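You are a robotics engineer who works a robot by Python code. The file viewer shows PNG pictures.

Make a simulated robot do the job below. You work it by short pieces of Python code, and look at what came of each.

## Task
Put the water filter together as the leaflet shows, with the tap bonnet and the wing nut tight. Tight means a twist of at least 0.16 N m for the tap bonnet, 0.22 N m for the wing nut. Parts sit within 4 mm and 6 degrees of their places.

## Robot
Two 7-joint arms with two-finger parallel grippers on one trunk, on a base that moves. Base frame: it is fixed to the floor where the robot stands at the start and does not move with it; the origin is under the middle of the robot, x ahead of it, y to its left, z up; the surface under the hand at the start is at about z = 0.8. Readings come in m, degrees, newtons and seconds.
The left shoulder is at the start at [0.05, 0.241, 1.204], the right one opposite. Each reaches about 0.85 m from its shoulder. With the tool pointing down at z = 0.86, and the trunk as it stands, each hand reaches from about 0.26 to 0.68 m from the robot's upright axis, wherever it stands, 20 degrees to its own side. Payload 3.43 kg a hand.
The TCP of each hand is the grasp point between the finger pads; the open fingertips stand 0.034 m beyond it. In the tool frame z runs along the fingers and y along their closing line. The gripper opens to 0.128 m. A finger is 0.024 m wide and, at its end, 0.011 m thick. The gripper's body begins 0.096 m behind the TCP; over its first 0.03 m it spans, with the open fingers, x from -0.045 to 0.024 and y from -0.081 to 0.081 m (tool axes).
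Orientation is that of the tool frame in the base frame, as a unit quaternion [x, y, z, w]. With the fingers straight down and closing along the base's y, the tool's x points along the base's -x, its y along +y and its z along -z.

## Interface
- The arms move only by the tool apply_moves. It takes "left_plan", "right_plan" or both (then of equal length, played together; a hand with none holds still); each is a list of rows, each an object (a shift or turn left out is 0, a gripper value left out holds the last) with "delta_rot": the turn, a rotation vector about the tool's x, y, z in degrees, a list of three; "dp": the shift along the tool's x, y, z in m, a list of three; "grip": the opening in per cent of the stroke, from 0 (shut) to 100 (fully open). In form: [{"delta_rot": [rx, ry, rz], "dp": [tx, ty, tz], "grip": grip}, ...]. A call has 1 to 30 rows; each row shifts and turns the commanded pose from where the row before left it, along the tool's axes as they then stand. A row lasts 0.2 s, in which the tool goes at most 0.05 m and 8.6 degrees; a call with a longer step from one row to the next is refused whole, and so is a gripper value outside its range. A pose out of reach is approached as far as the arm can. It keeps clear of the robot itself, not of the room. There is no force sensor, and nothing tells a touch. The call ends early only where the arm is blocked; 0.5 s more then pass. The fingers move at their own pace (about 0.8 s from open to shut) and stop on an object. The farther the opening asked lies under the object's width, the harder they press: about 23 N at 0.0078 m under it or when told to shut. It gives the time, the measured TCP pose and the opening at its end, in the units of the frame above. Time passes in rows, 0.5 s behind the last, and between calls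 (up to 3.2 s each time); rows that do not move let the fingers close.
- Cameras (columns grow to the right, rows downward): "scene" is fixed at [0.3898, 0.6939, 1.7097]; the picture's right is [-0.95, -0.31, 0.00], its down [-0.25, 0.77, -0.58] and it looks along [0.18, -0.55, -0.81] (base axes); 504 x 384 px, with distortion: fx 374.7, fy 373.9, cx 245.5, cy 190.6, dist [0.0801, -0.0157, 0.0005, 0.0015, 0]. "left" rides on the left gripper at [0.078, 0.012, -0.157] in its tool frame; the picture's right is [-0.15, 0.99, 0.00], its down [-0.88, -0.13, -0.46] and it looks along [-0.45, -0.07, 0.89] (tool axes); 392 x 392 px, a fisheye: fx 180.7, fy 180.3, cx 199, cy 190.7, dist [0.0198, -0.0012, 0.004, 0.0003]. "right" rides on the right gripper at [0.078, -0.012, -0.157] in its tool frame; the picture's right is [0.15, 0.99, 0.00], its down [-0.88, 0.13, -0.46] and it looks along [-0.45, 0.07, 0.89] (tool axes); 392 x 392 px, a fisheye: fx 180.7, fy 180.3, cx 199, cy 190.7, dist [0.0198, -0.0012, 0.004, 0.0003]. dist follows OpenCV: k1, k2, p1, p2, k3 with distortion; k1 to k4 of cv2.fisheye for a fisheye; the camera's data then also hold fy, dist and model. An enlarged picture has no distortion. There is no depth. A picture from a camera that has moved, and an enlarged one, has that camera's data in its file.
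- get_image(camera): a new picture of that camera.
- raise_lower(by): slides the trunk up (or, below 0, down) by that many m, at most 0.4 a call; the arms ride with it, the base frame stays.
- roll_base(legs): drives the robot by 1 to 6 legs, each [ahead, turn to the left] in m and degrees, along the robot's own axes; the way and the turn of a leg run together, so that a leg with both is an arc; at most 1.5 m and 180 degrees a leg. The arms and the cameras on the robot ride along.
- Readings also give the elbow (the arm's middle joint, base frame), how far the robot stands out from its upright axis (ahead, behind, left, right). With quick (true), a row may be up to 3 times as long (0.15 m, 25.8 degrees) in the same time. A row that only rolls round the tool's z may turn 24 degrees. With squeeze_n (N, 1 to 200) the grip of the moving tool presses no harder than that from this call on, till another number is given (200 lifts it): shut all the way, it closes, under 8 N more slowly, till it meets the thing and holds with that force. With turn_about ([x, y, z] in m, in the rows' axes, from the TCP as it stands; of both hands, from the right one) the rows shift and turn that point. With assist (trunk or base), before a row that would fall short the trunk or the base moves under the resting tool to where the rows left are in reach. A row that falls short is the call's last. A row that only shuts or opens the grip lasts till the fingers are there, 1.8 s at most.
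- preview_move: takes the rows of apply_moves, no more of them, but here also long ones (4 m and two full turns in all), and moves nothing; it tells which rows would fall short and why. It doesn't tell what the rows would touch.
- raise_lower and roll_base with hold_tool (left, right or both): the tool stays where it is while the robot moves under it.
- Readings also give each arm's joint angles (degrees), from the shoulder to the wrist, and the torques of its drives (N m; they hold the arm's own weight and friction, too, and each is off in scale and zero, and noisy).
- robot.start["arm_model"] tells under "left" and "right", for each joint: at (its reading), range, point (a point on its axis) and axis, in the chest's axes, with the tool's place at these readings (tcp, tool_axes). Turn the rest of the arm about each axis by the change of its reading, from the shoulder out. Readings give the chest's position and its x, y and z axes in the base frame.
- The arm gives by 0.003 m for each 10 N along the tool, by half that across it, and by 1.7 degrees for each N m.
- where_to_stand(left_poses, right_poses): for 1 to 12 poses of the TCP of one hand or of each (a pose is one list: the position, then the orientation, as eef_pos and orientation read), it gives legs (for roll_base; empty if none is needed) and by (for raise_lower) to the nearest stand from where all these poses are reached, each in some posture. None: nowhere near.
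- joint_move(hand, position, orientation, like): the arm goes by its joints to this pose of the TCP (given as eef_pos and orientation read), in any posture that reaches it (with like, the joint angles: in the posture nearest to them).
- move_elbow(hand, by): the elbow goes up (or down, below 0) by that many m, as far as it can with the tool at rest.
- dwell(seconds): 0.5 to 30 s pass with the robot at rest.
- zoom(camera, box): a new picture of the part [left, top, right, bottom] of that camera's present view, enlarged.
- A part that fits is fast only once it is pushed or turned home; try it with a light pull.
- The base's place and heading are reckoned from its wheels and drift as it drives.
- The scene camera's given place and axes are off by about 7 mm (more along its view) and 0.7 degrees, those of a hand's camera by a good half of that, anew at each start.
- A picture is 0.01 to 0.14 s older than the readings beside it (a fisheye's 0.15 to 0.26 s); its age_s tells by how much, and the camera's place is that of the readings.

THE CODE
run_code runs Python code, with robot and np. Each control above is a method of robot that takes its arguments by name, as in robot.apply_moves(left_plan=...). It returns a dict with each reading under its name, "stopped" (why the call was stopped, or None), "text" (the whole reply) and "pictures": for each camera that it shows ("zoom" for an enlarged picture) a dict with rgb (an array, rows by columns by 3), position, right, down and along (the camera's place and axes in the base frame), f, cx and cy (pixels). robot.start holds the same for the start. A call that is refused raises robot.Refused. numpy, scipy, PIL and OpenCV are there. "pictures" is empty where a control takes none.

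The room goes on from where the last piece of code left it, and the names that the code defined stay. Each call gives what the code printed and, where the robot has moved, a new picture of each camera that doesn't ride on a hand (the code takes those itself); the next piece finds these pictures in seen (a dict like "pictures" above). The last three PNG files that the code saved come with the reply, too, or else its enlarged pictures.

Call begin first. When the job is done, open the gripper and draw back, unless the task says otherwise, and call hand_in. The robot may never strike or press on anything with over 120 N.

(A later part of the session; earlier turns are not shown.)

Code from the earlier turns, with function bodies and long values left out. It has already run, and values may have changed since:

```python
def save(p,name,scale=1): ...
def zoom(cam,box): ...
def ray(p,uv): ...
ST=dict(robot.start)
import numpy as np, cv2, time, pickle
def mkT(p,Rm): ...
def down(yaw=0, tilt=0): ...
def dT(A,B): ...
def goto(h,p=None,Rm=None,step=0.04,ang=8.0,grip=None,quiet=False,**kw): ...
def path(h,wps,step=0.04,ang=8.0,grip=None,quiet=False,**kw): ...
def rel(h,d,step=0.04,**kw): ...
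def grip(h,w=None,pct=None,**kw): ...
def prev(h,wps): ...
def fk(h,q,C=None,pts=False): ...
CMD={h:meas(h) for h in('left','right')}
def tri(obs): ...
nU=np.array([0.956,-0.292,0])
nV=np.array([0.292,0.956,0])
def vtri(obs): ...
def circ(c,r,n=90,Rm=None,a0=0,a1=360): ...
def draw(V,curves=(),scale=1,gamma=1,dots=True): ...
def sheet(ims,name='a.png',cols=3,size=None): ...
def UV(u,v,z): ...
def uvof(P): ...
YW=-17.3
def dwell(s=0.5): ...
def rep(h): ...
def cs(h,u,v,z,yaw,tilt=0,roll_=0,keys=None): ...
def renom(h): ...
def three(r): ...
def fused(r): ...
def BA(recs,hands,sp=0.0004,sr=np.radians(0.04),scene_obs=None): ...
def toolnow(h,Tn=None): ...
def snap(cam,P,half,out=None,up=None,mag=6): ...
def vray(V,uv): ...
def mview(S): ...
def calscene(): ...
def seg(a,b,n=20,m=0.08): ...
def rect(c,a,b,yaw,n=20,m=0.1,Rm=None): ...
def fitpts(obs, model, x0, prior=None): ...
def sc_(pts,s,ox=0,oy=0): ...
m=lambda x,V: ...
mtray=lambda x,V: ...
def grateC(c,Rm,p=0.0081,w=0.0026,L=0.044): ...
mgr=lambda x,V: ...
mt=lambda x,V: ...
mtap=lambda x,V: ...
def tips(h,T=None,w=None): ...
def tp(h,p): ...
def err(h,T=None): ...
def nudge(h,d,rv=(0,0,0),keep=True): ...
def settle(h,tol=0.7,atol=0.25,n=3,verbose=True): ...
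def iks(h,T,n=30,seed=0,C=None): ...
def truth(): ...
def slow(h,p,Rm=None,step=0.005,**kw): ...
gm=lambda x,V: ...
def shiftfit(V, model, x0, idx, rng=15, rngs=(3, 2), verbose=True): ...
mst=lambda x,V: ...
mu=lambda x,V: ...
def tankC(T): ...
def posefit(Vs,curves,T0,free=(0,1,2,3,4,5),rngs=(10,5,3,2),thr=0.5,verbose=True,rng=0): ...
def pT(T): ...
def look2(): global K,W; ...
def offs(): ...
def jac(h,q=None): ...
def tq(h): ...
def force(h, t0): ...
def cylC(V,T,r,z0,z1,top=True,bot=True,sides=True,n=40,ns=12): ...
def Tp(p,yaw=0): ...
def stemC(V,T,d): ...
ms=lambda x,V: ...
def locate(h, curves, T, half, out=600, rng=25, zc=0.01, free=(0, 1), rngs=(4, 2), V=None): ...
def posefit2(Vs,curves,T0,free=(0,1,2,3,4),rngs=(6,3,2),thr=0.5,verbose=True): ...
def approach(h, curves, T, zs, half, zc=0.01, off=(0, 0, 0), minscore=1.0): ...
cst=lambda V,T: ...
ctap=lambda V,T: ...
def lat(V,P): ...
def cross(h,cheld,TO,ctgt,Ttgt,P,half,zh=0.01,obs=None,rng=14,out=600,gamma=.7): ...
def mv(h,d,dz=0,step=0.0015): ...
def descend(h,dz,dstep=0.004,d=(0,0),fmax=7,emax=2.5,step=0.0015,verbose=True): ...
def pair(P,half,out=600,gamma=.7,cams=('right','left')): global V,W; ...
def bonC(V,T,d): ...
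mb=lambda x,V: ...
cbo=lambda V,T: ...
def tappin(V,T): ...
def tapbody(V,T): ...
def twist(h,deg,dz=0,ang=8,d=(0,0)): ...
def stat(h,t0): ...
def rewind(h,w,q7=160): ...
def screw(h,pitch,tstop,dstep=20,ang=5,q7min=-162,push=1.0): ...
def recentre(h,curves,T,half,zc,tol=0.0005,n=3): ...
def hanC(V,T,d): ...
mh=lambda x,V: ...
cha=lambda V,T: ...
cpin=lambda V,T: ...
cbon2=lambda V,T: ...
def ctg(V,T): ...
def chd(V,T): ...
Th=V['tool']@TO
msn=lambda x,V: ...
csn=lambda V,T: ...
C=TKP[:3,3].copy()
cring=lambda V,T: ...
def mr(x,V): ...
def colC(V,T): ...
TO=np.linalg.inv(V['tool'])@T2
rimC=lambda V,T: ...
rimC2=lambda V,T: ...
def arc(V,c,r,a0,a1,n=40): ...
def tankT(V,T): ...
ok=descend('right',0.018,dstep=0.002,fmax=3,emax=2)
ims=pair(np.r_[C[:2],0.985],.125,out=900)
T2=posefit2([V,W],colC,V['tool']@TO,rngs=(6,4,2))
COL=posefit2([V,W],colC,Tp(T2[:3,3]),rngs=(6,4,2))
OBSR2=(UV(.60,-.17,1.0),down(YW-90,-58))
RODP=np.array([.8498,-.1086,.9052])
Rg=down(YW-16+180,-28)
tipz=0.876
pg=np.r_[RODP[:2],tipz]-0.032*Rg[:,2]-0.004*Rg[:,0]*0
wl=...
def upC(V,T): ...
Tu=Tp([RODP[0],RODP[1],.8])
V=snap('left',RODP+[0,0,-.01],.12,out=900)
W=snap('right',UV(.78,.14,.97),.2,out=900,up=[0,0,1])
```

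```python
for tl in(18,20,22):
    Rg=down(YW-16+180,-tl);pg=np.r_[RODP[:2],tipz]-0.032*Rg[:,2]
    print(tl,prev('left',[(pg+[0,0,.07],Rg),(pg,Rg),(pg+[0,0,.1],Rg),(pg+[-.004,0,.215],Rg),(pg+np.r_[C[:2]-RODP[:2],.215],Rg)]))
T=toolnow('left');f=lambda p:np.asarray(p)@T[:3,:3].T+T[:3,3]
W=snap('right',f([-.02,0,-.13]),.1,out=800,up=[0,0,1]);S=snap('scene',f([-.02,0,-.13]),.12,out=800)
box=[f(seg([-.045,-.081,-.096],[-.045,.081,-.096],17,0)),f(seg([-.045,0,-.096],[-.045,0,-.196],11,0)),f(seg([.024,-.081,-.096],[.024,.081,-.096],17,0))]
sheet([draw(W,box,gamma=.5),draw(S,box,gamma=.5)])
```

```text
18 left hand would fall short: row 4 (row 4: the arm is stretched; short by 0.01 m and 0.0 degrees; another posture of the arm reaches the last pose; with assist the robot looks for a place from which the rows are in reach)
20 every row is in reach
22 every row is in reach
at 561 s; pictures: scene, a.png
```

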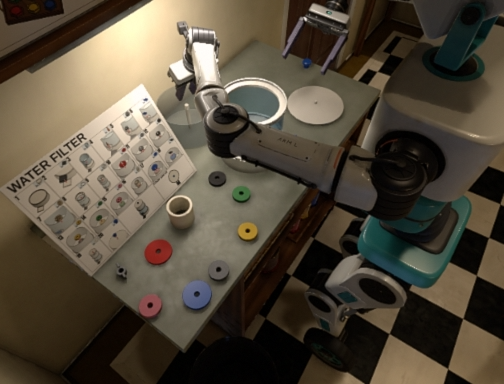

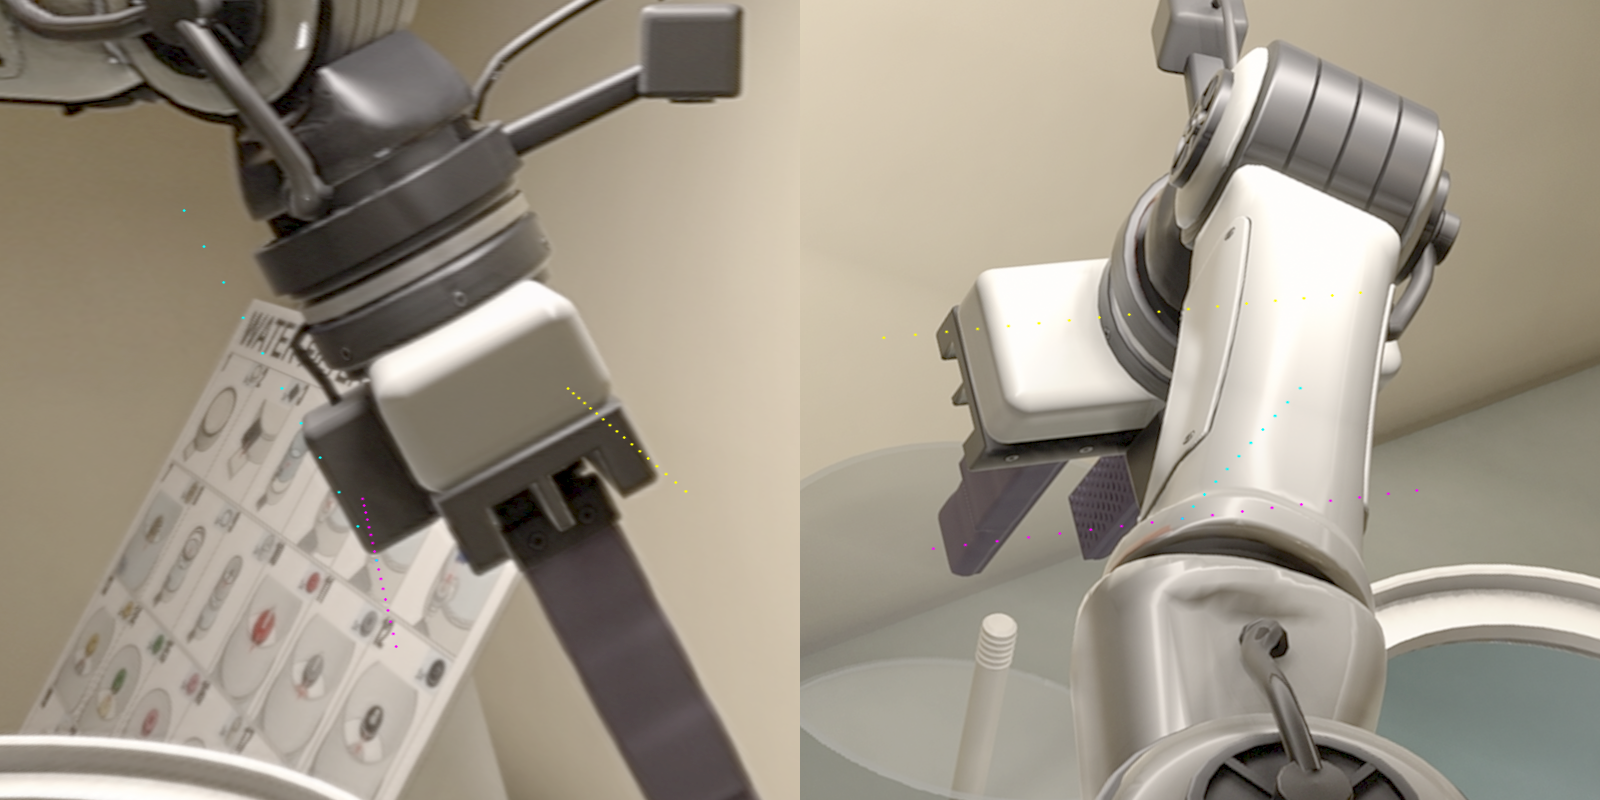

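```python
Rg=down(YW-16+180,-22);offU=-0.032*Rg[:,2];pg=np.r_[RODP[:2],tipz]+offU
goto('left',pg+[0,0,.07],Rg,step=0.005,ang=2)
offU[2]=0
Ts,V,ims,d=approach('left',upC,Tu,[pg[2]+.045,pg[2]+.02,pg[2]],0.11,zc=.105,off=offU)
W=snap('right',UV(.78,.14,.95),.16,out=600,up=[0,0,1])
sheet([ims[0],ims[-1],draw(W,gamma=.7)])
```

```text
left pos [ 0.839  -0.0978  0.9783] yaw 146.9 z [ 0.314 -0.21  -0.926] err mm [-0.8  4.2  2.6] deg [-0.33 -0.03  0.22] w 0.0361 q [  88    6  -87   43 -102   70   23]
  z 0.9532 part [ 0.8519 -0.1097  0.8   ] part-tool mm [ 2.3 -4.1] score 1.3
  z 0.9291 part [ 0.852  -0.1095  0.8   ] part-tool mm [ 0.5 -1. ] score 1.5
  z 0.9070 part [ 0.8526 -0.1096  0.8   ] part-tool mm [ 1.5 -0.9] score 1.4
at 567 s; pictures: scene, a.png
```

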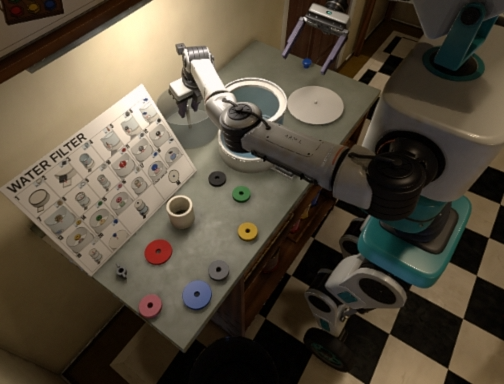

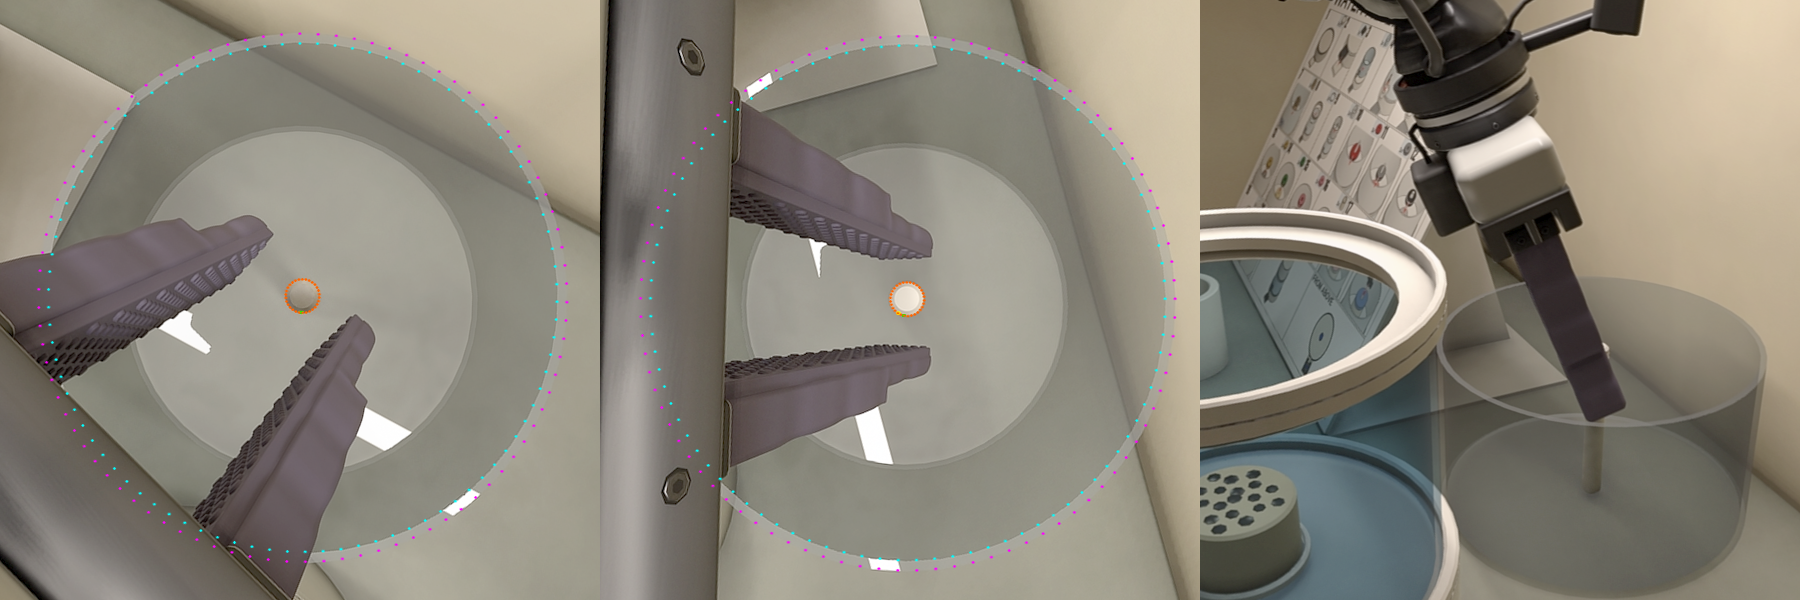

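```python
ad=Rg[:2,2]/np.linalg.norm(Rg[:2,2])
mv('left',d[:2]*0.7+ad*0.002,-0.002)
grip('left',w=0.019);grip('left',pct=0);dwell();t0=tq('left')
rel('left',[0,0,.02],step=0.003);dwell(1);print(force('left',t0))
V=snap('left',RODP+[0,0,.01],.115,out=900);W=snap('right',RODP+[0,0,-.03],.13,out=900,up=[0,0,1])
def upC2(V,T):
    f=lambda p:np.asarray(p)@T[:3,:3].T+T[:3,3]
    o=[f(circ([0,0,.1104],.0945)),f(circ([0,0,.1104],.091))]
    if V['cam']=='left': o+=[f(circ([0,0,.1040],.0062,30)),f(circ([0,0,.0],.0945)),f(circ([0,0,.004],.091))]
    else: o+=cylC(V,T,.0945,0,.11,top=False,n=80)
    return o
T2=posefit2([V],upC2,Tp(np.r_[Ts[:2,3],.8185]),rngs=(10,6,3,2));print(pT(T2))
T3=posefit2([V,W],upC2,T2,rngs=(6,3,2));print(pT(T3))
sheet([draw(X_,upC2(X_,T3),gamma=.7) for X_ in(V,W)])
```

```text
left width 0.0192
left width 0.0111
left pos [ 0.8449 -0.1041  0.9242] yaw 147.2 z [ 0.316 -0.207 -0.926] err mm [0.4 3.2 0.5] deg [-0.27 -0.05  0.46] w 0.0111 q [  83    2  -88   36 -103   64   20]
[ 0.0482 -0.7993 -4.2467]
  fit [-0.855  -0.2808 -0.5343 -0.3246 -0.1142] res [['0.33/79', '0.32/85', '0.87/30', '1.45/71', '0.53/86']]
p [ 0.8517 -0.1099  0.818 ] yaw -0.00 tilt [-0.11  0.32]
  fit [ 0.3931  0.4365 -0.1234  0.4318 -0.3372] res [['0.29/83', '0.26/81', '0.59/29', '0.87/63', '1.11/81'], ['0.60/51', '1.08/76', '0.92/6', '0.54/7', '1.21/18']]
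p [ 0.8521 -0.1094  0.8178] yaw -0.00 tilt [-0.45 -0.11]
at 574 s; pictures: scene, a.png
```

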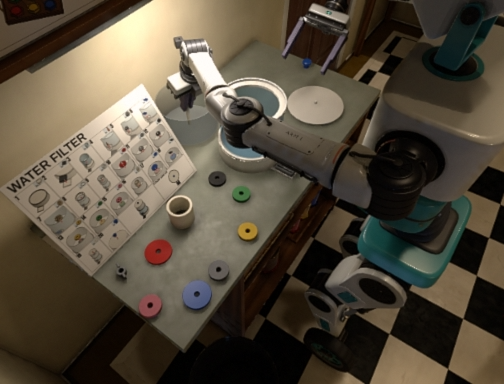

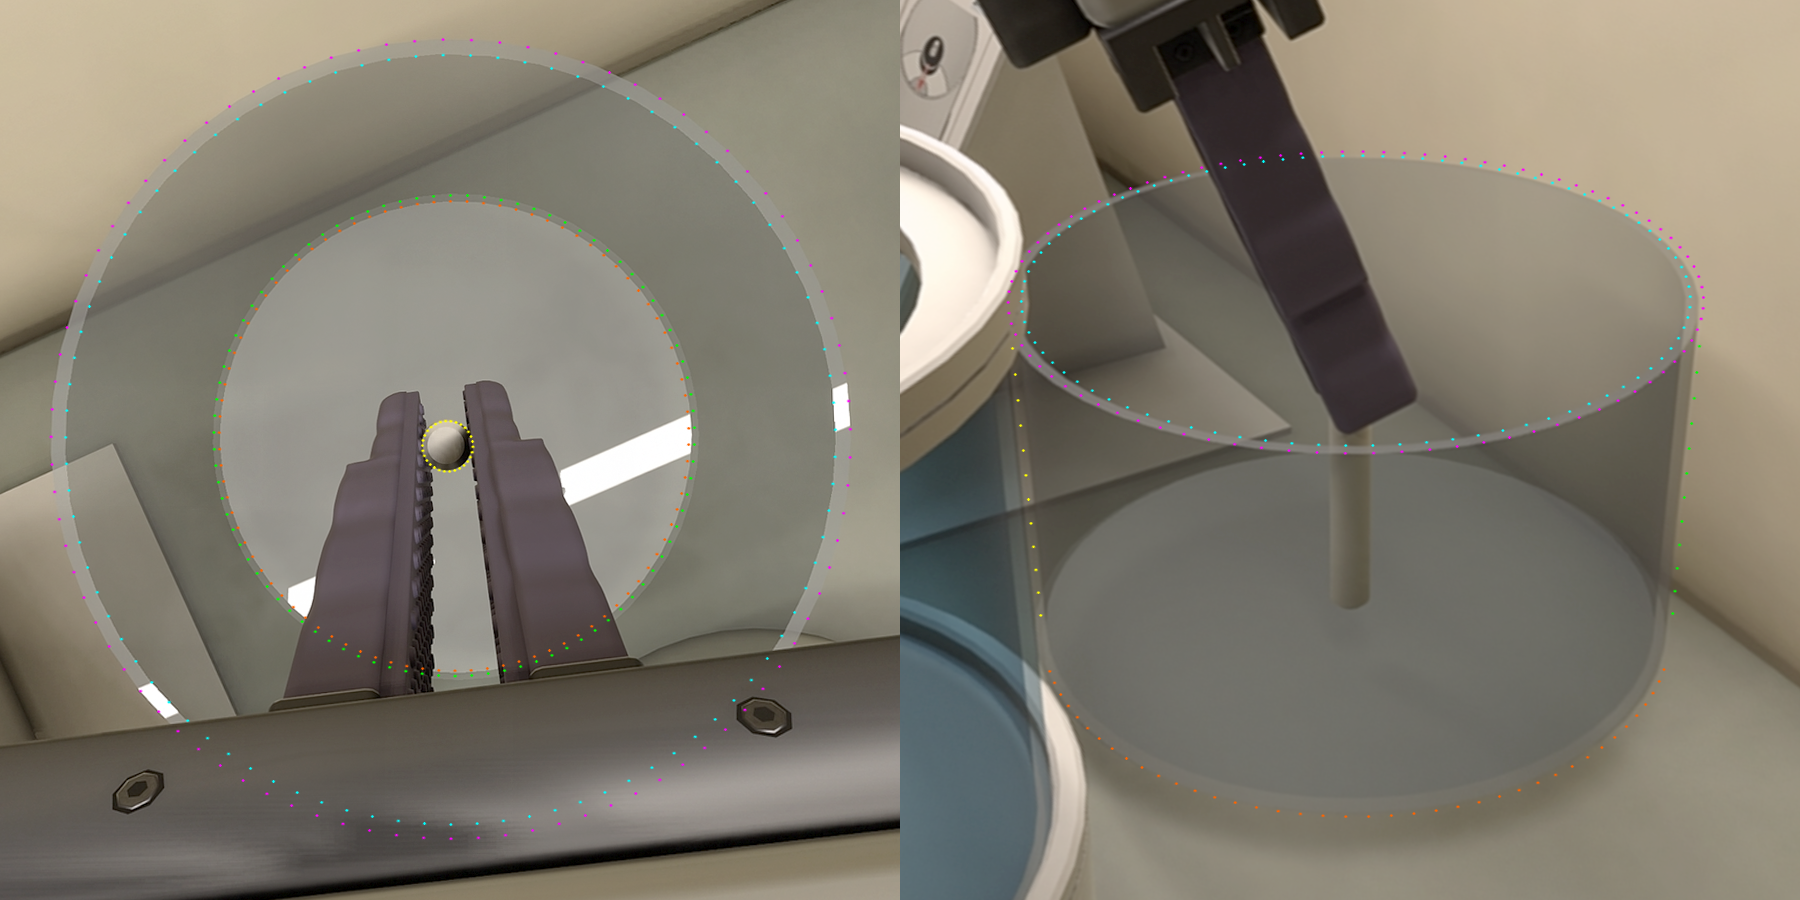

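```python
TO=np.linalg.inv(V['tool'])@T2
p0=CMD['left'][:3,3].copy()
wl=[(p0+np.r_[-nU[:2]*.003,.10],None),(p0+np.r_[-nU[:2]*.009,.20],None)]
print(prev('left',wl))
path('left',wl,step=0.01);dwell()
Tn_=toolnow('left')@TO;print(pT(Tn_))
assert Tn_[2,3]>1.01
rel('left',np.r_[COL[:2,3]-Tn_[:2,3],0.002],step=0.015)
Tn_=toolnow('left')@TO
slow('left',CMD['left'][:3,3]+np.r_[COL[:2,3]-Tn_[:2,3],1.010-Tn_[2,3]],step=0.003);dwell()
V=snap('left',np.r_[COL[:2,3],1.0],.125,out=900);W=snap('right',np.r_[COL[:2,3],1.04],.13,out=900,up=[0,0,1])
Th=V['tool']@TO;print(pT(Th))
sheet([draw(X_,upC2(X_,Th)+colC(X_,COL),gamma=.8) for X_ in(V,W)])
```

```text
every row is in reach
STOPPED: stopped in row 20 (left hand): the arm was blocked; the commanded pose is now the measured one
time: 578.0
left_eef_pos: [0.8364, -0.1027, 1.0721]
left_orientation: [0.943, -0.279, 0.172, 0.051]
left_width: 0.0111
left_joint angles: [97.2, 1.1, -83.8, 34.7, -97.4, 79.9, 18.2]
left_joint torques: [23.01, -0.16, 5.17, 0.78, -0.32, -0.82, 0.01]
left_elbow: [0.5655, 0.1607, 1.2433]
right_eef_pos: [0.5282, -0.3384, 0.9989]
right_orientation: [0.705, 0.517, 0.391, -0.287]
right_width: 0.1276
right_joint angles: [64.2, 67.2, -69.3, 83.8, -41.4, 74.8, -85.5]
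right_joint torques: [7.33, 3.37, 8.48, 0.87, 1.11, -0.06, 0.06]
right_elbow: [0.1699, -0.4993, 1.15]
left joints allow a turn about the t
Traceback (most recent call last):
  File "code91", line 6, in <module>
    path('left',wl,step=0.01);dwell()
    ~~~~^^^^^^^^^^^^^^^^^^^^^
RuntimeError: stopped
at 578 s; pictures: scene
```

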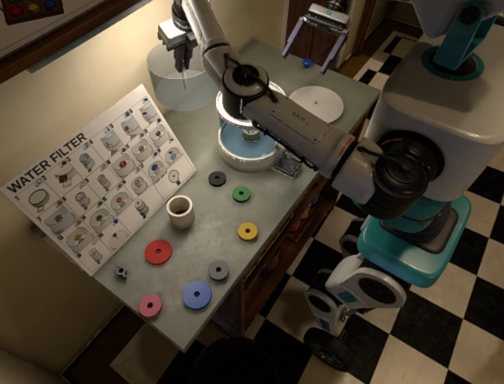

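```python
print(ST['chest position'],ST['trunk travel left (down, up)'],ST['robot x, y, heading'])
r=dwell();print(r['text'])
print(pT(toolnow('left')@TO))
save(robot.get_image(camera='right')['pictures']['right'],'r.png',2)
save(robot.get_image(camera='left')['pictures']['left'],'l.png',2)
save(zoom('scene',[60,0,330,200]),'a.png',2)
```

```text
[0.157, 0.05, 1.2051] [-0.373, 0.028] [0.159, 0.048, -17.4]
time: 578.6
left_eef_pos: [0.8359, -0.1023, 1.0724]
left_orientation: [0.943, -0.28, 0.173, 0.053]
left_width: 0.0111
left_joint angles: [97.3, 1.4, -83.8, 35.1, -97.5, 79.7, 18.3]
left_joint torques: [22.07, 1.05, 5.01, -0.16, -0.18, -0.72, -0.05]
left_elbow: [0.565, 0.1626, 1.2446]
right_eef_pos: [0.5278, -0.3396, 0.9994]
right_orientation: [0.705, 0.518, 0.391, -0.287]
right_width: 0.1276
right_joint angles: [64.2, 67.1, -69.3, 83.9, -41.4, 74.7, -85.4]
right_joint torques: [8.15, 3.53, 9.17, 1.44, 0.91, -0.09, 0.11]
right_elbow: [0.1699, -0.4993, 1.15]
trunk travel left (down, up): [-0.373, 0.028]
robot x, y, heading: [0.1586, 0.0482, -17.4]
stands out: [0.724, 0.28, 0.295, 0.58]
chest position: [0.1566, 0.05, 1.2038]
chest axes: [[0.9545, -0.2983, -0.0006], [0.2983, 0.9545, 0.0], [0.0006, -0.0002, 1.0]]
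p [ 0.841  -0.1064  0.9679] yaw -0.30 tilt [ 1.   -0.57]
at 579 s; pictures: scene, r.png, l.png, a.png
```

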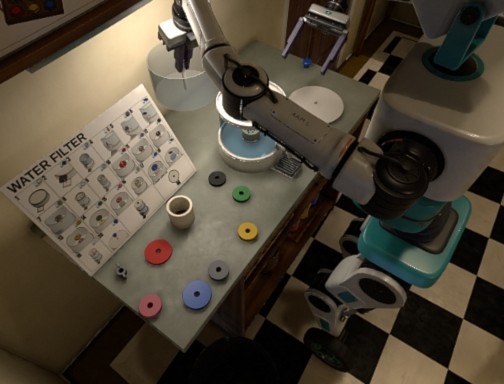

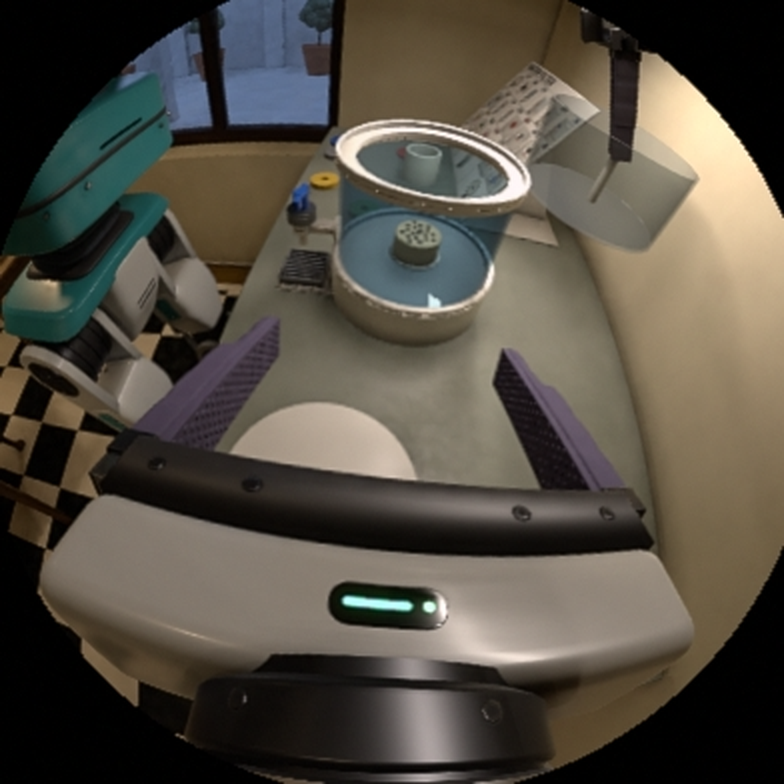

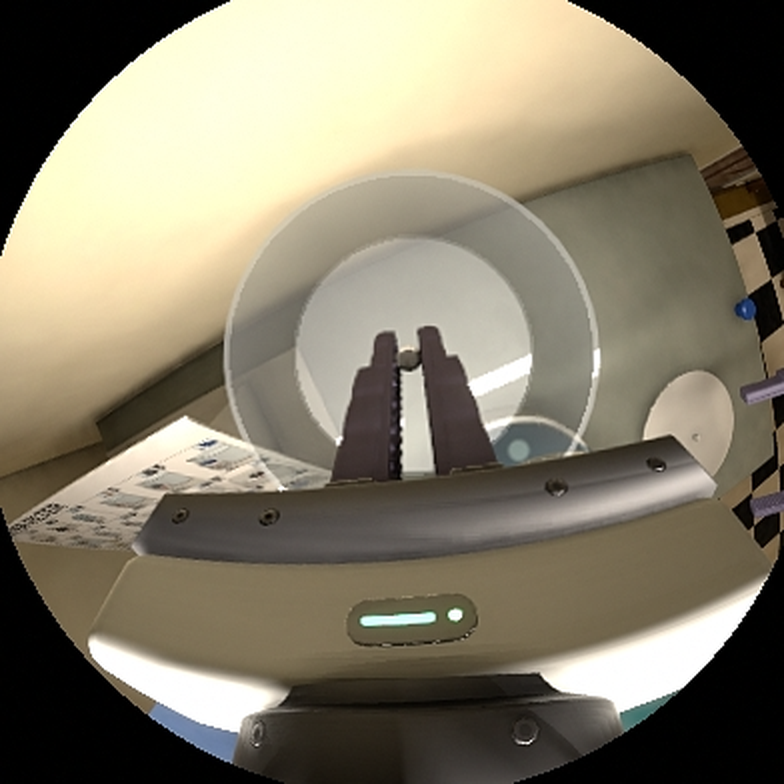

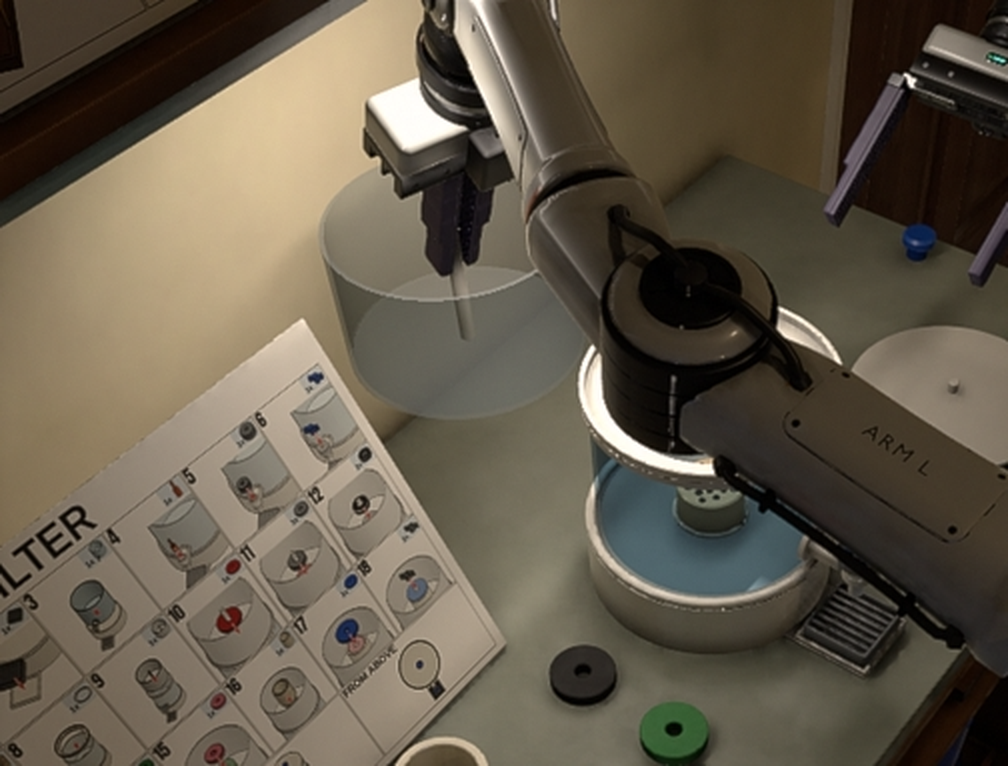

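```python
print('at pick',t0,'now',tq('left'))
CMD['left']=toolnow('left')
for i in range(3):
    mv('left',[0,0],-0.008,step=0.003);print(err('left'),tq('left'))
wr=[(UV(.55,-.25,1.12),down(YW-90,-85))]
print(prev('right',wr))
path('right',wr,step=0.02,ang=5);dwell()
save(robot.get_image(camera='right')['pictures']['right'],'r.png',2)
W=snap('right',UV(.8,.15,1.25),.25,out=900,up=[0,0,1]);sheet([draw(W,gamma=.7)])
```

```text
at pick [18.48 -1.15  3.85  0.43  0.02 -0.51 -0.04] now [22.07  1.05  5.01 -0.16 -0.18 -0.72 -0.05]
(array([-0.6295,  0.5316,  2.1431]), array([ 0.0627, -0.024 ,  0.1071])) [21.05  0.16  4.69  0.15 -0.25 -0.72 -0.03]
(array([-0.9929, -1.5321,  0.1026]), array([0.0588, 0.0573, 0.1508])) [21.    0.42  4.72  0.03 -0.24 -0.69 -0.03]
(array([-1.547 , -2.1615,  0.7626]), array([-0.0048, -0.0018,  0.0754])) [21.41  0.    4.85 -0.1  -0.24 -0.69 -0.03]
every row is in reach
right pos [ 0.4554 -0.4022  1.1188] yaw -107.1 z [ 0.293  0.952 -0.09 ] err mm [ 2.6 -2.6 -1.2] deg [-0.17 -0.09  0.2 ] w 0.1276 q [ 57  78 -60  76 -11  93 -95]
at 587 s; pictures: scene, r.png, a.png
```

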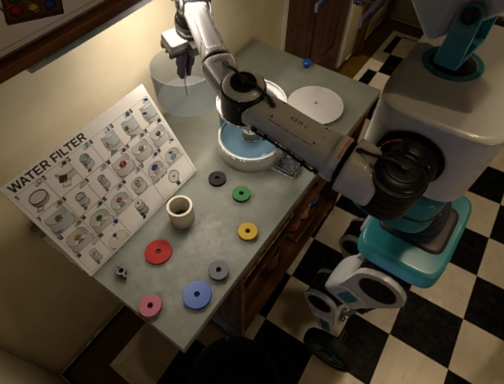

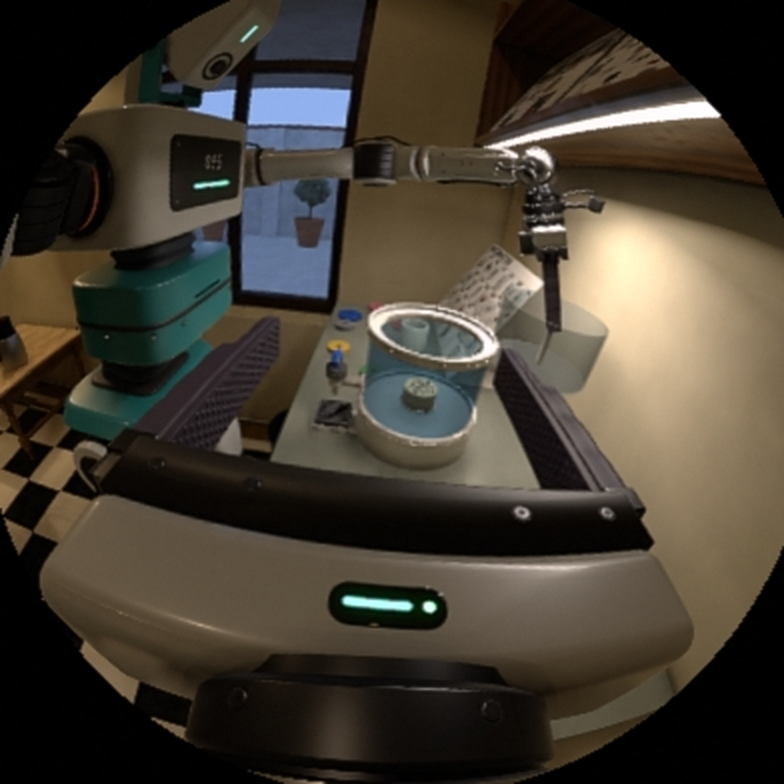

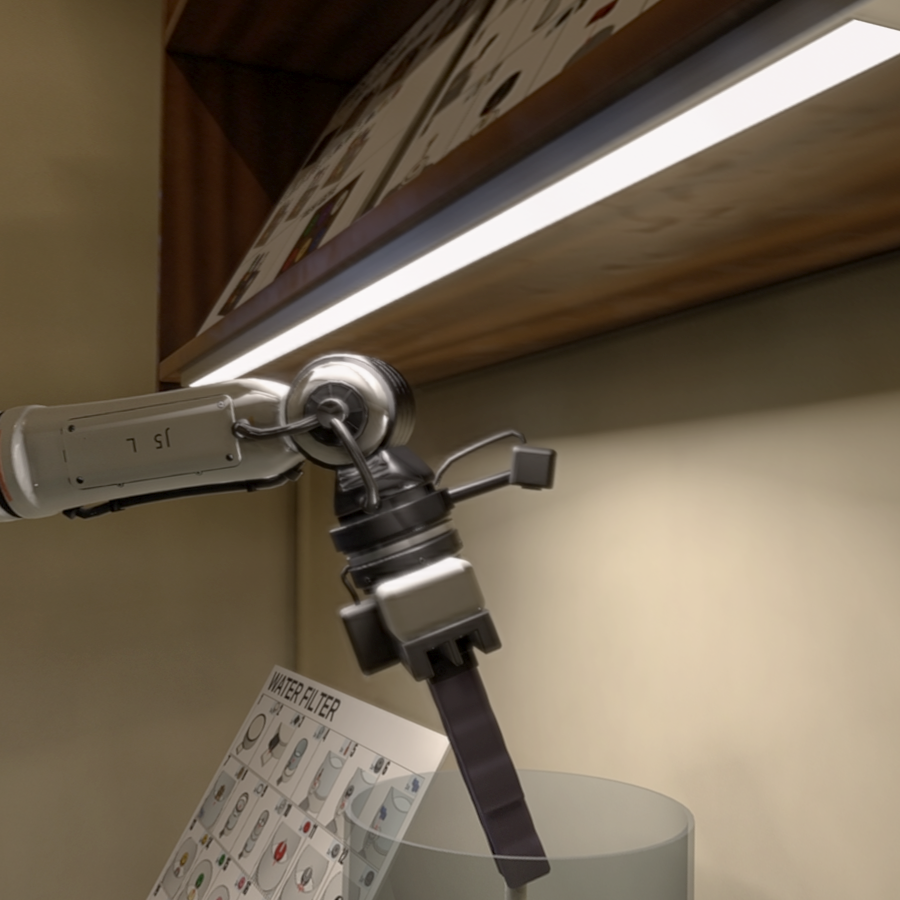

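```python
Zs=zoom('scene',[60,0,330,200])
def uz(o,d): return np.array([o@nU,o[2]]),np.array([d@nU,d[2]])/np.hypot(d@nU,d[2])
def inter(a,b):
    t=np.linalg.solve(np.stack([a[1],-b[1]],1),b[0]-a[0]);return a[0]+a[1]*t[0]
def rs(p): return uz(Zs['position'],ray(Zs,(p[0]/2,p[1]/2)))
def rw(p): return uz(*vray(W,p))
for n,a,b in[('lamp front bottom',(855,20),(365,3)),('lamp front bottom',(400,268),(10,221)),('shelf front bottom',(770,0),(335,2)),('shelf front top',(660,0),(250,0))]:
    print(n,inter(rw(a),rs(b)),rw(a),rs(b))
print('wall',rw((900,250)),rw((500,362)),'lamp back',rw((900,55)),rw((500,252)))
T,P=fk('left',ST['left_joint angles'],pts=True);print([uvof(p).round(3) for p in P],uvof(T[:3,3]))
o,dd=vray(W,(345,353));t=(uvof(P[5])[1]-o@nV)/(dd@nV);print('wrist top',uvof(o+dd*t))
o,dd=vray(W,(250,378));t=(uvof(P[5])[1]+.02-o@nV)/(dd@nV);print('forearm top',uvof(o+dd*t))
o,dd=vray(W,(414,410));t=(uvof(P[5])[1]-o@nV)/(dd@nV);print('wrist front',uvof(o+dd*t))
```

```text
lamp front bottom [0.732  1.3263] (array([0.5454, 1.212 ]), array([0.8527, 0.5224])) (array([0.17  , 1.7097]), array([ 0.8261, -0.5635]))
lamp front bottom [0.7319 1.3271] (array([0.5454, 1.212 ]), array([0.851 , 0.5251])) (array([0.17  , 1.7097]), array([ 0.8265, -0.5629]))
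shelf front bottom [0.7261 1.3393] (array([0.5454, 1.212 ]), array([0.8175, 0.576 ])) (array([0.17  , 1.7097]), array([ 0.8323, -0.5544]))
shelf front top [0.728  1.3609] (array([0.5454, 1.212 ]), array([0.775, 0.632])) (array([0.17  , 1.7097]), array([ 0.848, -0.53 ]))
wall (array([0.5454, 1.212 ]), array([0.9545, 0.2981])) (array([0.5454, 1.212 ]), array([0.9541, 0.2996])) lamp back (array([0.5454, 1.212 ]), array([0.8792, 0.4764])) (array([0.5454, 1.212 ]), array([0.8811, 0.473 ]))
[array([0.186, 0.27 , 1.204]), array([0.186, 0.334, 1.204]), array([0.279, 0.337, 1.212]), array([0.495, 0.325, 1.233]), array([0.584, 0.285, 1.245]), array([0.748, 0.167, 1.271]), array([0.767, 0.162, 1.22 ])] [0.829  0.1435 1.0508]
wrist top [0.7431 0.1671 1.3035]
forearm top [0.6953 0.1871 1.2894]
wrist front [0.7844 0.1671 1.2736]
at 587 s; pictures: 2188_zoom.png
```

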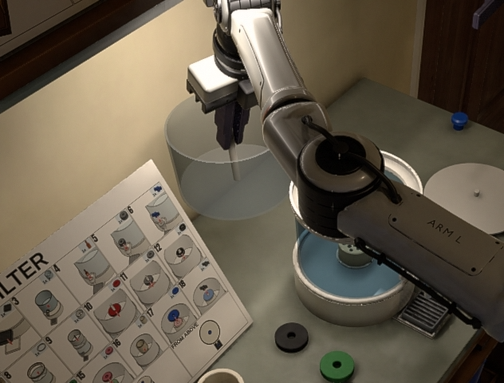

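```python
lib=r'''
def boxpts(x0,x1,y0,y1,z0,z1,s=0.006):
    g=[np.linspace(a,b,max(2,int(abs(b-a)/s)+1)) for a,b in((x0,x1),(y0,y1),(z0,z1))]
    P=np.stack(np.meshgrid(*g,indexing='ij'),-1).reshape(-1,3)
    m=np.zeros(len(P),bool)
    for i in range(3): m|=(P[:,i]==g[i][0])|(P[:,i]==g[i][-1])
    return P[m]
def handpts(h,w):
    s=1 if h=='left' else -1
    P={'fing':np.vstack([boxpts(-.012,.012,k*w/2,k*(w/2+.018),-.096,.014) for k in(1,-1)]+[boxpts(-.012,.012,k*w/2,k*(w/2+.011),.014,.034) for k in(1,-1)]),
       'body':np.vstack([boxpts(-.024,.024,-.081,.081,-.142,-.096),boxpts(-.046,-.02,-.028,.028,-.137,-.097)]),
       'flange':np.vstack([circ([0,0,z],.041,40) for z in np.linspace(-.2,-.142,8)]),
       'cam':boxpts(.068,.102,s*.012-.017,s*.012+.017,-.19,-.153)}
    d=np.random.RandomState(0).randn(500,3);P['wrist']=d/np.linalg.norm(d,axis=1,keepdims=True)*.04+[0,0,-.236]
    return P
def d_box2(u,z,u0,u1,z0,z1):
    du=np.maximum(u0-u,u-u1);dz=np.maximum(z0-z,z-z1)
    return np.where((du<0)&(dz<0),np.maximum(du,dz),np.hypot(np.maximum(du,0),np.maximum(dz,0)))
def d_shelf(P):
    u=P@nU;z=P[:,2];return np.minimum(d_box2(u,z,.726,2,1.339,2.2),d_box2(u,z,.732,.758,1.326,1.4))
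def d_cyl(P,c,r0,r1,z0,z1): return d_box2(np.linalg.norm(P[:,:2]-c[:2],axis=1),P[:,2],r0,r1,z0,z1)
def d_leaf(P):
    u=P@nU;z=P[:,2];a=np.array([.712,.8]);b=LEAFTOP;t=np.clip(((u-a[0])*(b-a)[0]+(z-a[1])*(b-a)[1])/((b-a)@(b-a)),0,1)
    d=np.hypot(u-a[0]-t*(b-a)[0],z-a[1]-t*(b-a)[1]);return np.hypot(d,np.maximum(.273-P@nV,0))
def clear(h,T,w,obst):
    out={}
    for k,P in handpts(h,w).items():
        Q=P@T[:3,:3].T+T[:3,3]
        for n,f in obst.items():
            d=f(Q).min()
            if n not in out or d<out[n][0]: out[n]=(round(float(d)*1000),k) if False else (d,k)
    return {n:'%d %s'%(d*1000,k) for n,(d,k) in out.items()}
'''
open('lib5.py','w').write(lib);exec(lib)
P,e=tri([vray(W,(447,738)),(Zs['position'],ray(Zs,(303/2,320/2)))]);print('leaflet corner',uvof(P),e);LEAFTOP=uvof(P)[[0,2]]
Tnow=toolnow('left');print(pT(Tnow@TO),uvof((Tnow@TO)[:3,3]))
cU=UV(.842,.142,0)
OBS={'shelf':d_shelf,'stack':lambda P:d_cyl(P,C,-1,.1,0,1.001),'leaf':d_leaf}
print('now',clear('left',Tnow,.012,OBS))
for th,yw,ht in[(22,16,.022),(26,16,.028),(26,25,.025),(30,25,.03),(30,30,.03),(28,25,.025),(24,20,.02)]:
    Rg=down(YW-yw+180,-th);pg=cU+[0,0,.8+ht]-0.034*Rg[:,2]
    a=clear('left',mkT(pg,Rg),.03,{**OBS,'upper':lambda P:d_cyl(P,cU,.091,.0945,0,.9105)})
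    b=clear('left',mkT(pg+[0,0,.212]-nU*.006,Rg),.012,{'shelf':d_shelf});c=clear('left',mkT(pg+[0,0,.212]-nU*.06,Rg),.012,{'shelf':d_shelf})
    print(th,yw,ht,a,b,c)
```

```text
leaflet corner [0.8545 0.275  1.0663] [np.float64(0.0004880029165754693), np.float64(0.00048800291657534353)]
p [ 0.8395 -0.1086  0.9448] yaw -0.23 tilt [ 0.99 -0.56] [0.8343 0.1413 0.9448]
now {'shelf': '15 wrist', 'stack': '96 fing', 'leaf': '92 body'}
22 16 0.022 {'shelf': '214 wrist', 'stack': '7 body', 'leaf': '31 body', 'upper': '15 body'} {'shelf': '2 wrist'} {'shelf': '23 wrist'}
26 16 0.028 {'shelf': '215 wrist', 'stack': '-2 body', 'leaf': '30 body', 'upper': '15 body'} {'shelf': '5 wrist'} {'shelf': '37 wrist'}
26 25 0.025 {'shelf': '218 wrist', 'stack': '-8 body', 'leaf': '18 body', 'upper': '12 body'} {'shelf': '6 wrist'} {'shelf': '33 wrist'}
30 25 0.03 {'shelf': '222 wrist', 'stack': '-17 body', 'leaf': '16 body', 'upper': '14 body'} {'shelf': '14 wrist'} {'shelf': '39 cam'}
30 30 0.03 {'shelf': '222 wrist', 'stack': '-15 body', 'leaf': '10 body', 'upper': '14 body'} {'shelf': '13 wrist'} {'shelf': '39 cam'}
28 25 0.025 {'shelf': '222 wrist', 'stack': '-13 body', 'leaf': '17 body', 'upper': '11 body'} {'shelf': '12 wrist'} {'shelf': '42 wrist'}
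24 20 0.02 {'shelf': '219 wrist', 'stack': '-1 body', 'leaf': '25 body', 'upper': '10 body'} {'shelf': '7 wrist'} {'shelf': '31 wrist'}
at 587 s; pictures: none, as the robot has not moved
```

```python
HP={w:np.vstack(list(handpts('left',w).values()))[::2] for w in(.012,.026)}
def mind(T,w,f): return f(HP[w]@T[:3,:3].T+T[:3,3]).min()
res=[]
sh=np.array([.186,.334,1.204])
for vv in(.142,.155,.165):
  cU=UV(.845,vv,0)
  for th in(20,23,26,29,32):
    for yw in(-10,-5,0,5,10,15):
      for ht in(.018,.026,.034,.042,.05):
        Rg=down(YW-yw+180,-th);pg=cU+[0,0,.8+ht]-0.034*Rg[:,2];T=mkT(pg,Rg)
        reach=np.linalg.norm(uvof(pg-.236*Rg[:,2])-sh)
        if reach>.603: continue
        a=[mind(T,.026,OBS['stack']),mind(T,.026,d_leaf),mind(T,.026,lambda P:d_cyl(P,cU,.091,.0945,0,.9105))]
        dirc=(C-cU)*[1,1,0];L=np.linalg.norm(dirc);dirc/=L
        a+=[min(mind(mkT(pg+[0,0,.21]+dirc*s,Rg),.012,d_shelf) for s in(L-.207,L-.19,.07,.1))]
        res.append((min(a),vv,th,yw,ht,reach,np.round(np.array(a)*1000)))
res.sort(key=lambda r:-r[0])
for r in res[:12]: print(r[1:])
```

```text
(0.155, 23, 10, 0.018, np.float64(0.5934010727344301), array([13., 25., 10., 11.]))
(0.165, 23, 0, 0.018, np.float64(0.5941141585546748), array([10., 27., 10., 11.]))
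(0.165, 23, 5, 0.018, np.float64(0.591995244149406), array([13., 21., 10., 11.]))
(0.165, 23, 10, 0.018, np.float64(0.5907811967498382), array([14., 15., 10., 11.]))
(0.155, 23, 5, 0.018, np.float64(0.5947629112359952), array([10., 31., 10., 11.]))
(0.142, 23, 15, 0.018, np.float64(0.5964029425526604), array([ 9., 32., 10., 10.]))
(0.165, 23, 15, 0.018, np.float64(0.5904868515295215), array([ 9.,  9., 10., 11.]))
(0.155, 23, 15, 0.018, np.float64(0.5929568818080586), array([ 8., 19., 10., 10.]))
(0.142, 23, 10, 0.018, np.float64(0.5970397715476703), array([ 8., 38., 10., 10.]))
(0.165, 26, 5, 0.026, np.float64(0.5792176964203954), array([ 8., 22., 14., 14.]))
(0.165, 23, -5, 0.018, np.float64(0.5971122908407965), array([ 7., 30., 10., 11.]))
(0.165, 26, 5, 0.034, np.float64(0.5774010132711596), array([10., 22., 22.,  6.]))
at 587 s; pictures: none, as the robot has not moved
```

```python
Th=toolnow('left')@TO
V=snap('left',Th[:3,3]+[0,0,.1],.115,out=900)
T2=posefit2([V],upC2,V['tool']@TO,rngs=(10,6,3,2));print(pT(T2));TO=np.linalg.inv(V['tool'])@T2
cU=UV(.843,.158,0)
Tg=Tp(cU+[0,0,.83],4)@np.linalg.inv(TO);print(pT(Tg))
e,a=dT(CMD['left'],V['tool']);print(e,a)
wr=[(UV(.60,-.17,1.0),down(YW-90,-62))];path('right',wr,step=0.02,ang=5)
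goto('left',Tg[:3,3]-e/1000,Tg[:3,:3],step=0.008,ang=1);dwell()
Th=toolnow('left')@TO;print(pT(Th),uvof(Th[:3,3]))
W=snap('right',UV(.8,.15,.93),.17,out=900,up=[0,0,1]);V=snap('left',Th[:3,3]+[0,0,.1],.14,out=900)
sheet([draw(V,upC2(V,Th),gamma=.8),draw(W,upC2(W,Th),gamma=.8)])
```

```text
fit [-0.0154  0.01   -0.0089  0.0402  0.035 ] res [['0.32/86', '0.28/87', '0.79/30', '1.73/73', '0.43/82']]
p [ 0.8395 -0.1086  0.9447] yaw -0.23 tilt [ 1.02 -0.6 ]
p [ 0.8452 -0.0909  0.9356] yaw 151.09 tilt [ 18.85 -10.4 ]
[-1.5575 -2.2044  0.8419] [-0.01   -0.0162  0.0643]
right pos [ 0.5282 -0.3378  0.9991] yaw -107.2 z [ 0.263  0.842 -0.471] err mm [ 4.2 -0.1 -0.9] deg [-0.21 -0.28  0.12] w 0.1276 q [ 62  67 -69  82 -37  75 -89]
left pos [ 0.8458 -0.0887  0.9343] yaw 151.0 z [ 0.331 -0.177 -0.927] err mm [-1.   0.  -0.4] deg [ 0.29 -0.16 -0.06] w 0.0111 q [  85    5  -89   41 -104   66   26]
p [ 0.855  -0.0925  0.8298] yaw 3.91 tilt [-0.21 -0.25] [0.8444 0.1612 0.8298]
at 593 s; pictures: scene, a.png
```

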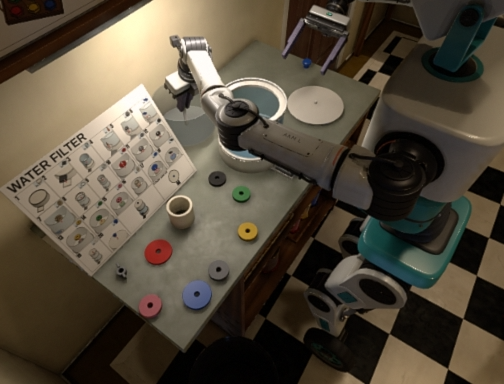

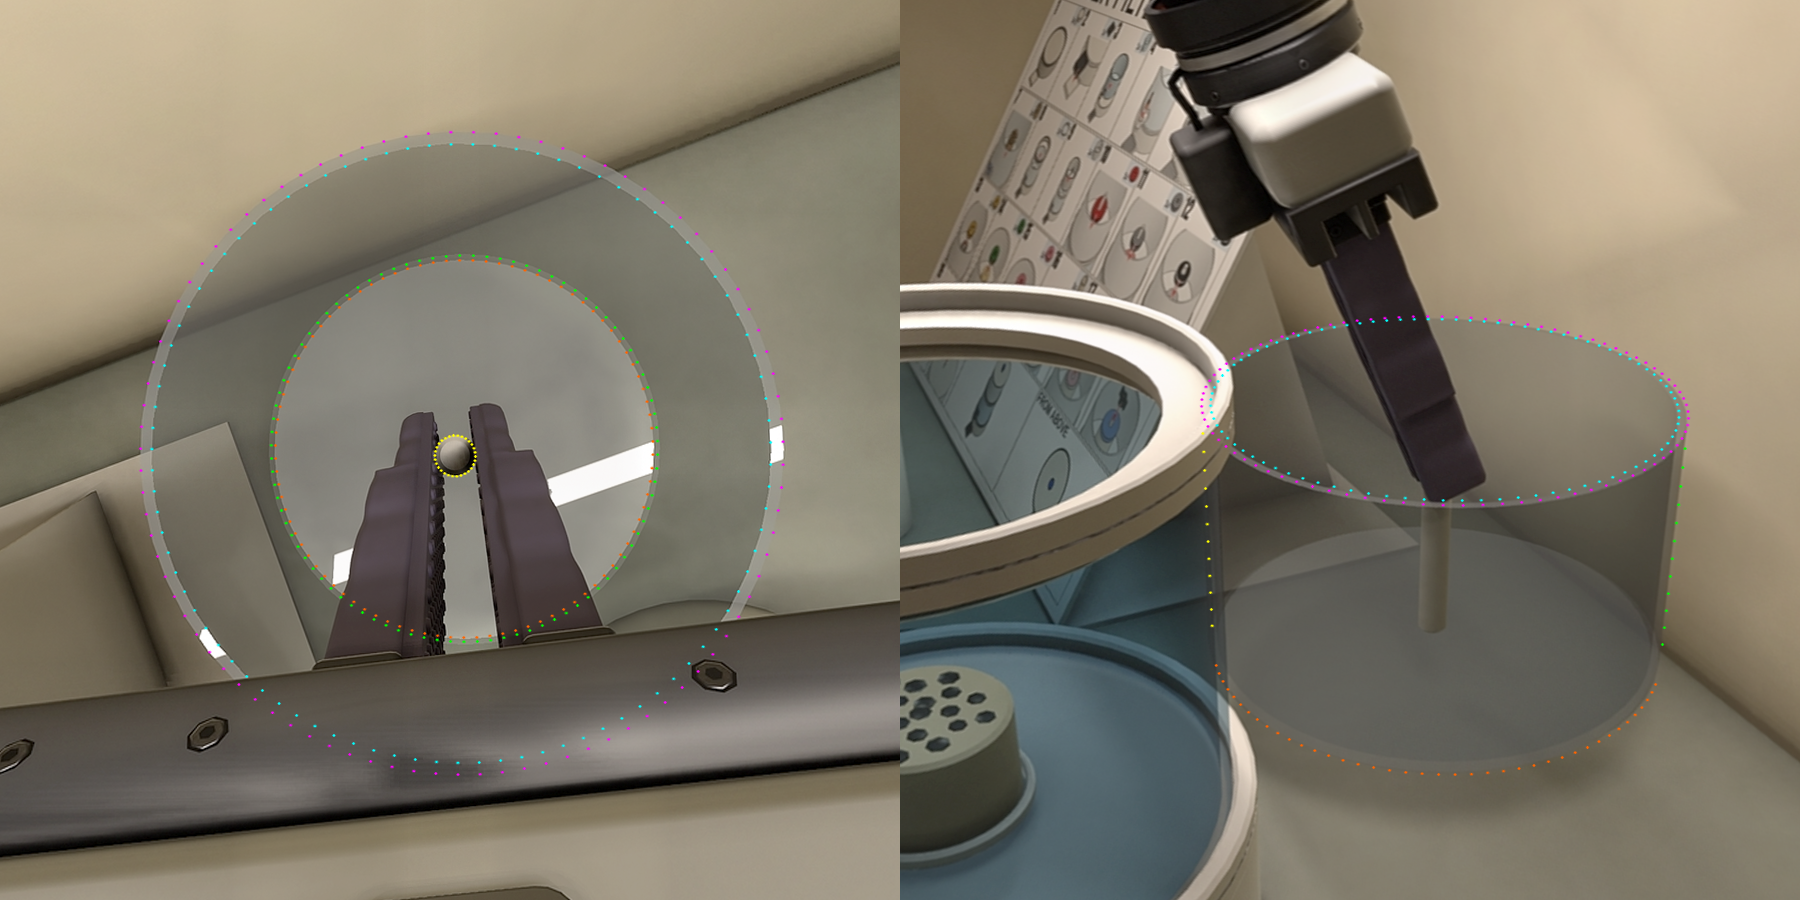

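```python
mv('left',-nV[:2]*.003,-0.024,step=0.003)
ok=descend('left',0.012,dstep=0.002,fmax=3,emax=1.5);print(ok,pT(toolnow('left')@TO))
mv('left',[0,0],0.001)
grip('left',w=0.028);dwell()
Tu=toolnow('left')@TO;Tu=Tp(np.r_[Tu[:2,3],.8])
V=snap('left',Tu[:3,3]+[0,0,.1],.115,out=900);Tu=posefit2([V],upC2,Tu,free=(0,1));cU=Tu[:3,3]*[1,1,0];print(uvof(cU))
Rg=down(YW-10+180,-23);pg=cU+[0,0,.820]-0.034*Rg[:,2]
OB2={**OBS,'upper':lambda P:d_cyl(P,cU,.091,.0945,0,.9105)}
print(clear('left',mkT(pg,Rg),.028,OB2))
e,a=err('left');CMD['left']=toolnow('left') if np.linalg.norm(e)>1.5 else CMD['left']
goto('left',pg+[0,0,.03],Rg,step=0.003,ang=1);dwell();print(err('left'),clear('left',toolnow('left'),.028,OB2))
W=snap('right',UV(.78,.15,.95),.13,out=900,up=[0,0,1]);V=snap('left',cU+[0,0,.9],.14,out=900)
sheet([draw(V,upC2(V,Tu),gamma=.8),draw(W,gamma=.8)])
```

```text
down 2.0 z 0.9100 err [-0.  -0.8  1.3] [ 0.2 -0.3 -0.1] F [ 2.7 -2.3 -1.2]
  down 4.0 z 0.9082 err [ 1.  -0.6  1.4] [ 0.3 -0.3 -0.1] F [ 2.4 -2.  -1. ]
  down 6.0 z 0.9057 err [ 0.4 -0.3  1. ] [-0.  -0.2 -0. ] F [ 6.7 -5.   0.2]
  down 8.0 z 0.9058 err [0.8 0.1 3.1] [ 0.  -0.2 -0.1] F [ 7.4 -4.9  3.2]
  down 10.0 z 0.9058 err [ 0.5 -0.4  5.1] [ 0.  -0.2 -0. ] F [ 6.1 -3.6  7.1]
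False p [ 0.8535 -0.0961  0.8003] yaw 3.95 tilt [-0.18 -0.02]
left width 0.0283
  fit [ 0.1972 -0.3589] res [['0.67/69', '0.69/75', '1.07/30', '1.48/72', '0.93/82']]
[0.8446 0.1565 0.    ]
{'shelf': '217 wrist', 'stack': '13 body', 'leaf': '23 body', 'upper': '12 body'}
left pos [ 0.8422 -0.0908  0.8824] yaw 152.8 z [ 0.35  -0.178 -0.92 ] err mm [0.2 0.2 1.1] deg [ 0.07 -0.17  0.05] w 0.0283 q [  80    4  -91   40 -107   61   30]
(array([-0.2369, -0.4597,  0.4395]), array([ 0.0199, -0.0334, -0.1116])) {'shelf': '187 wrist', 'stack': '13 body', 'leaf': '25 body', 'upper': '38 fing'}
at 607 s; pictures: scene, a.png
```

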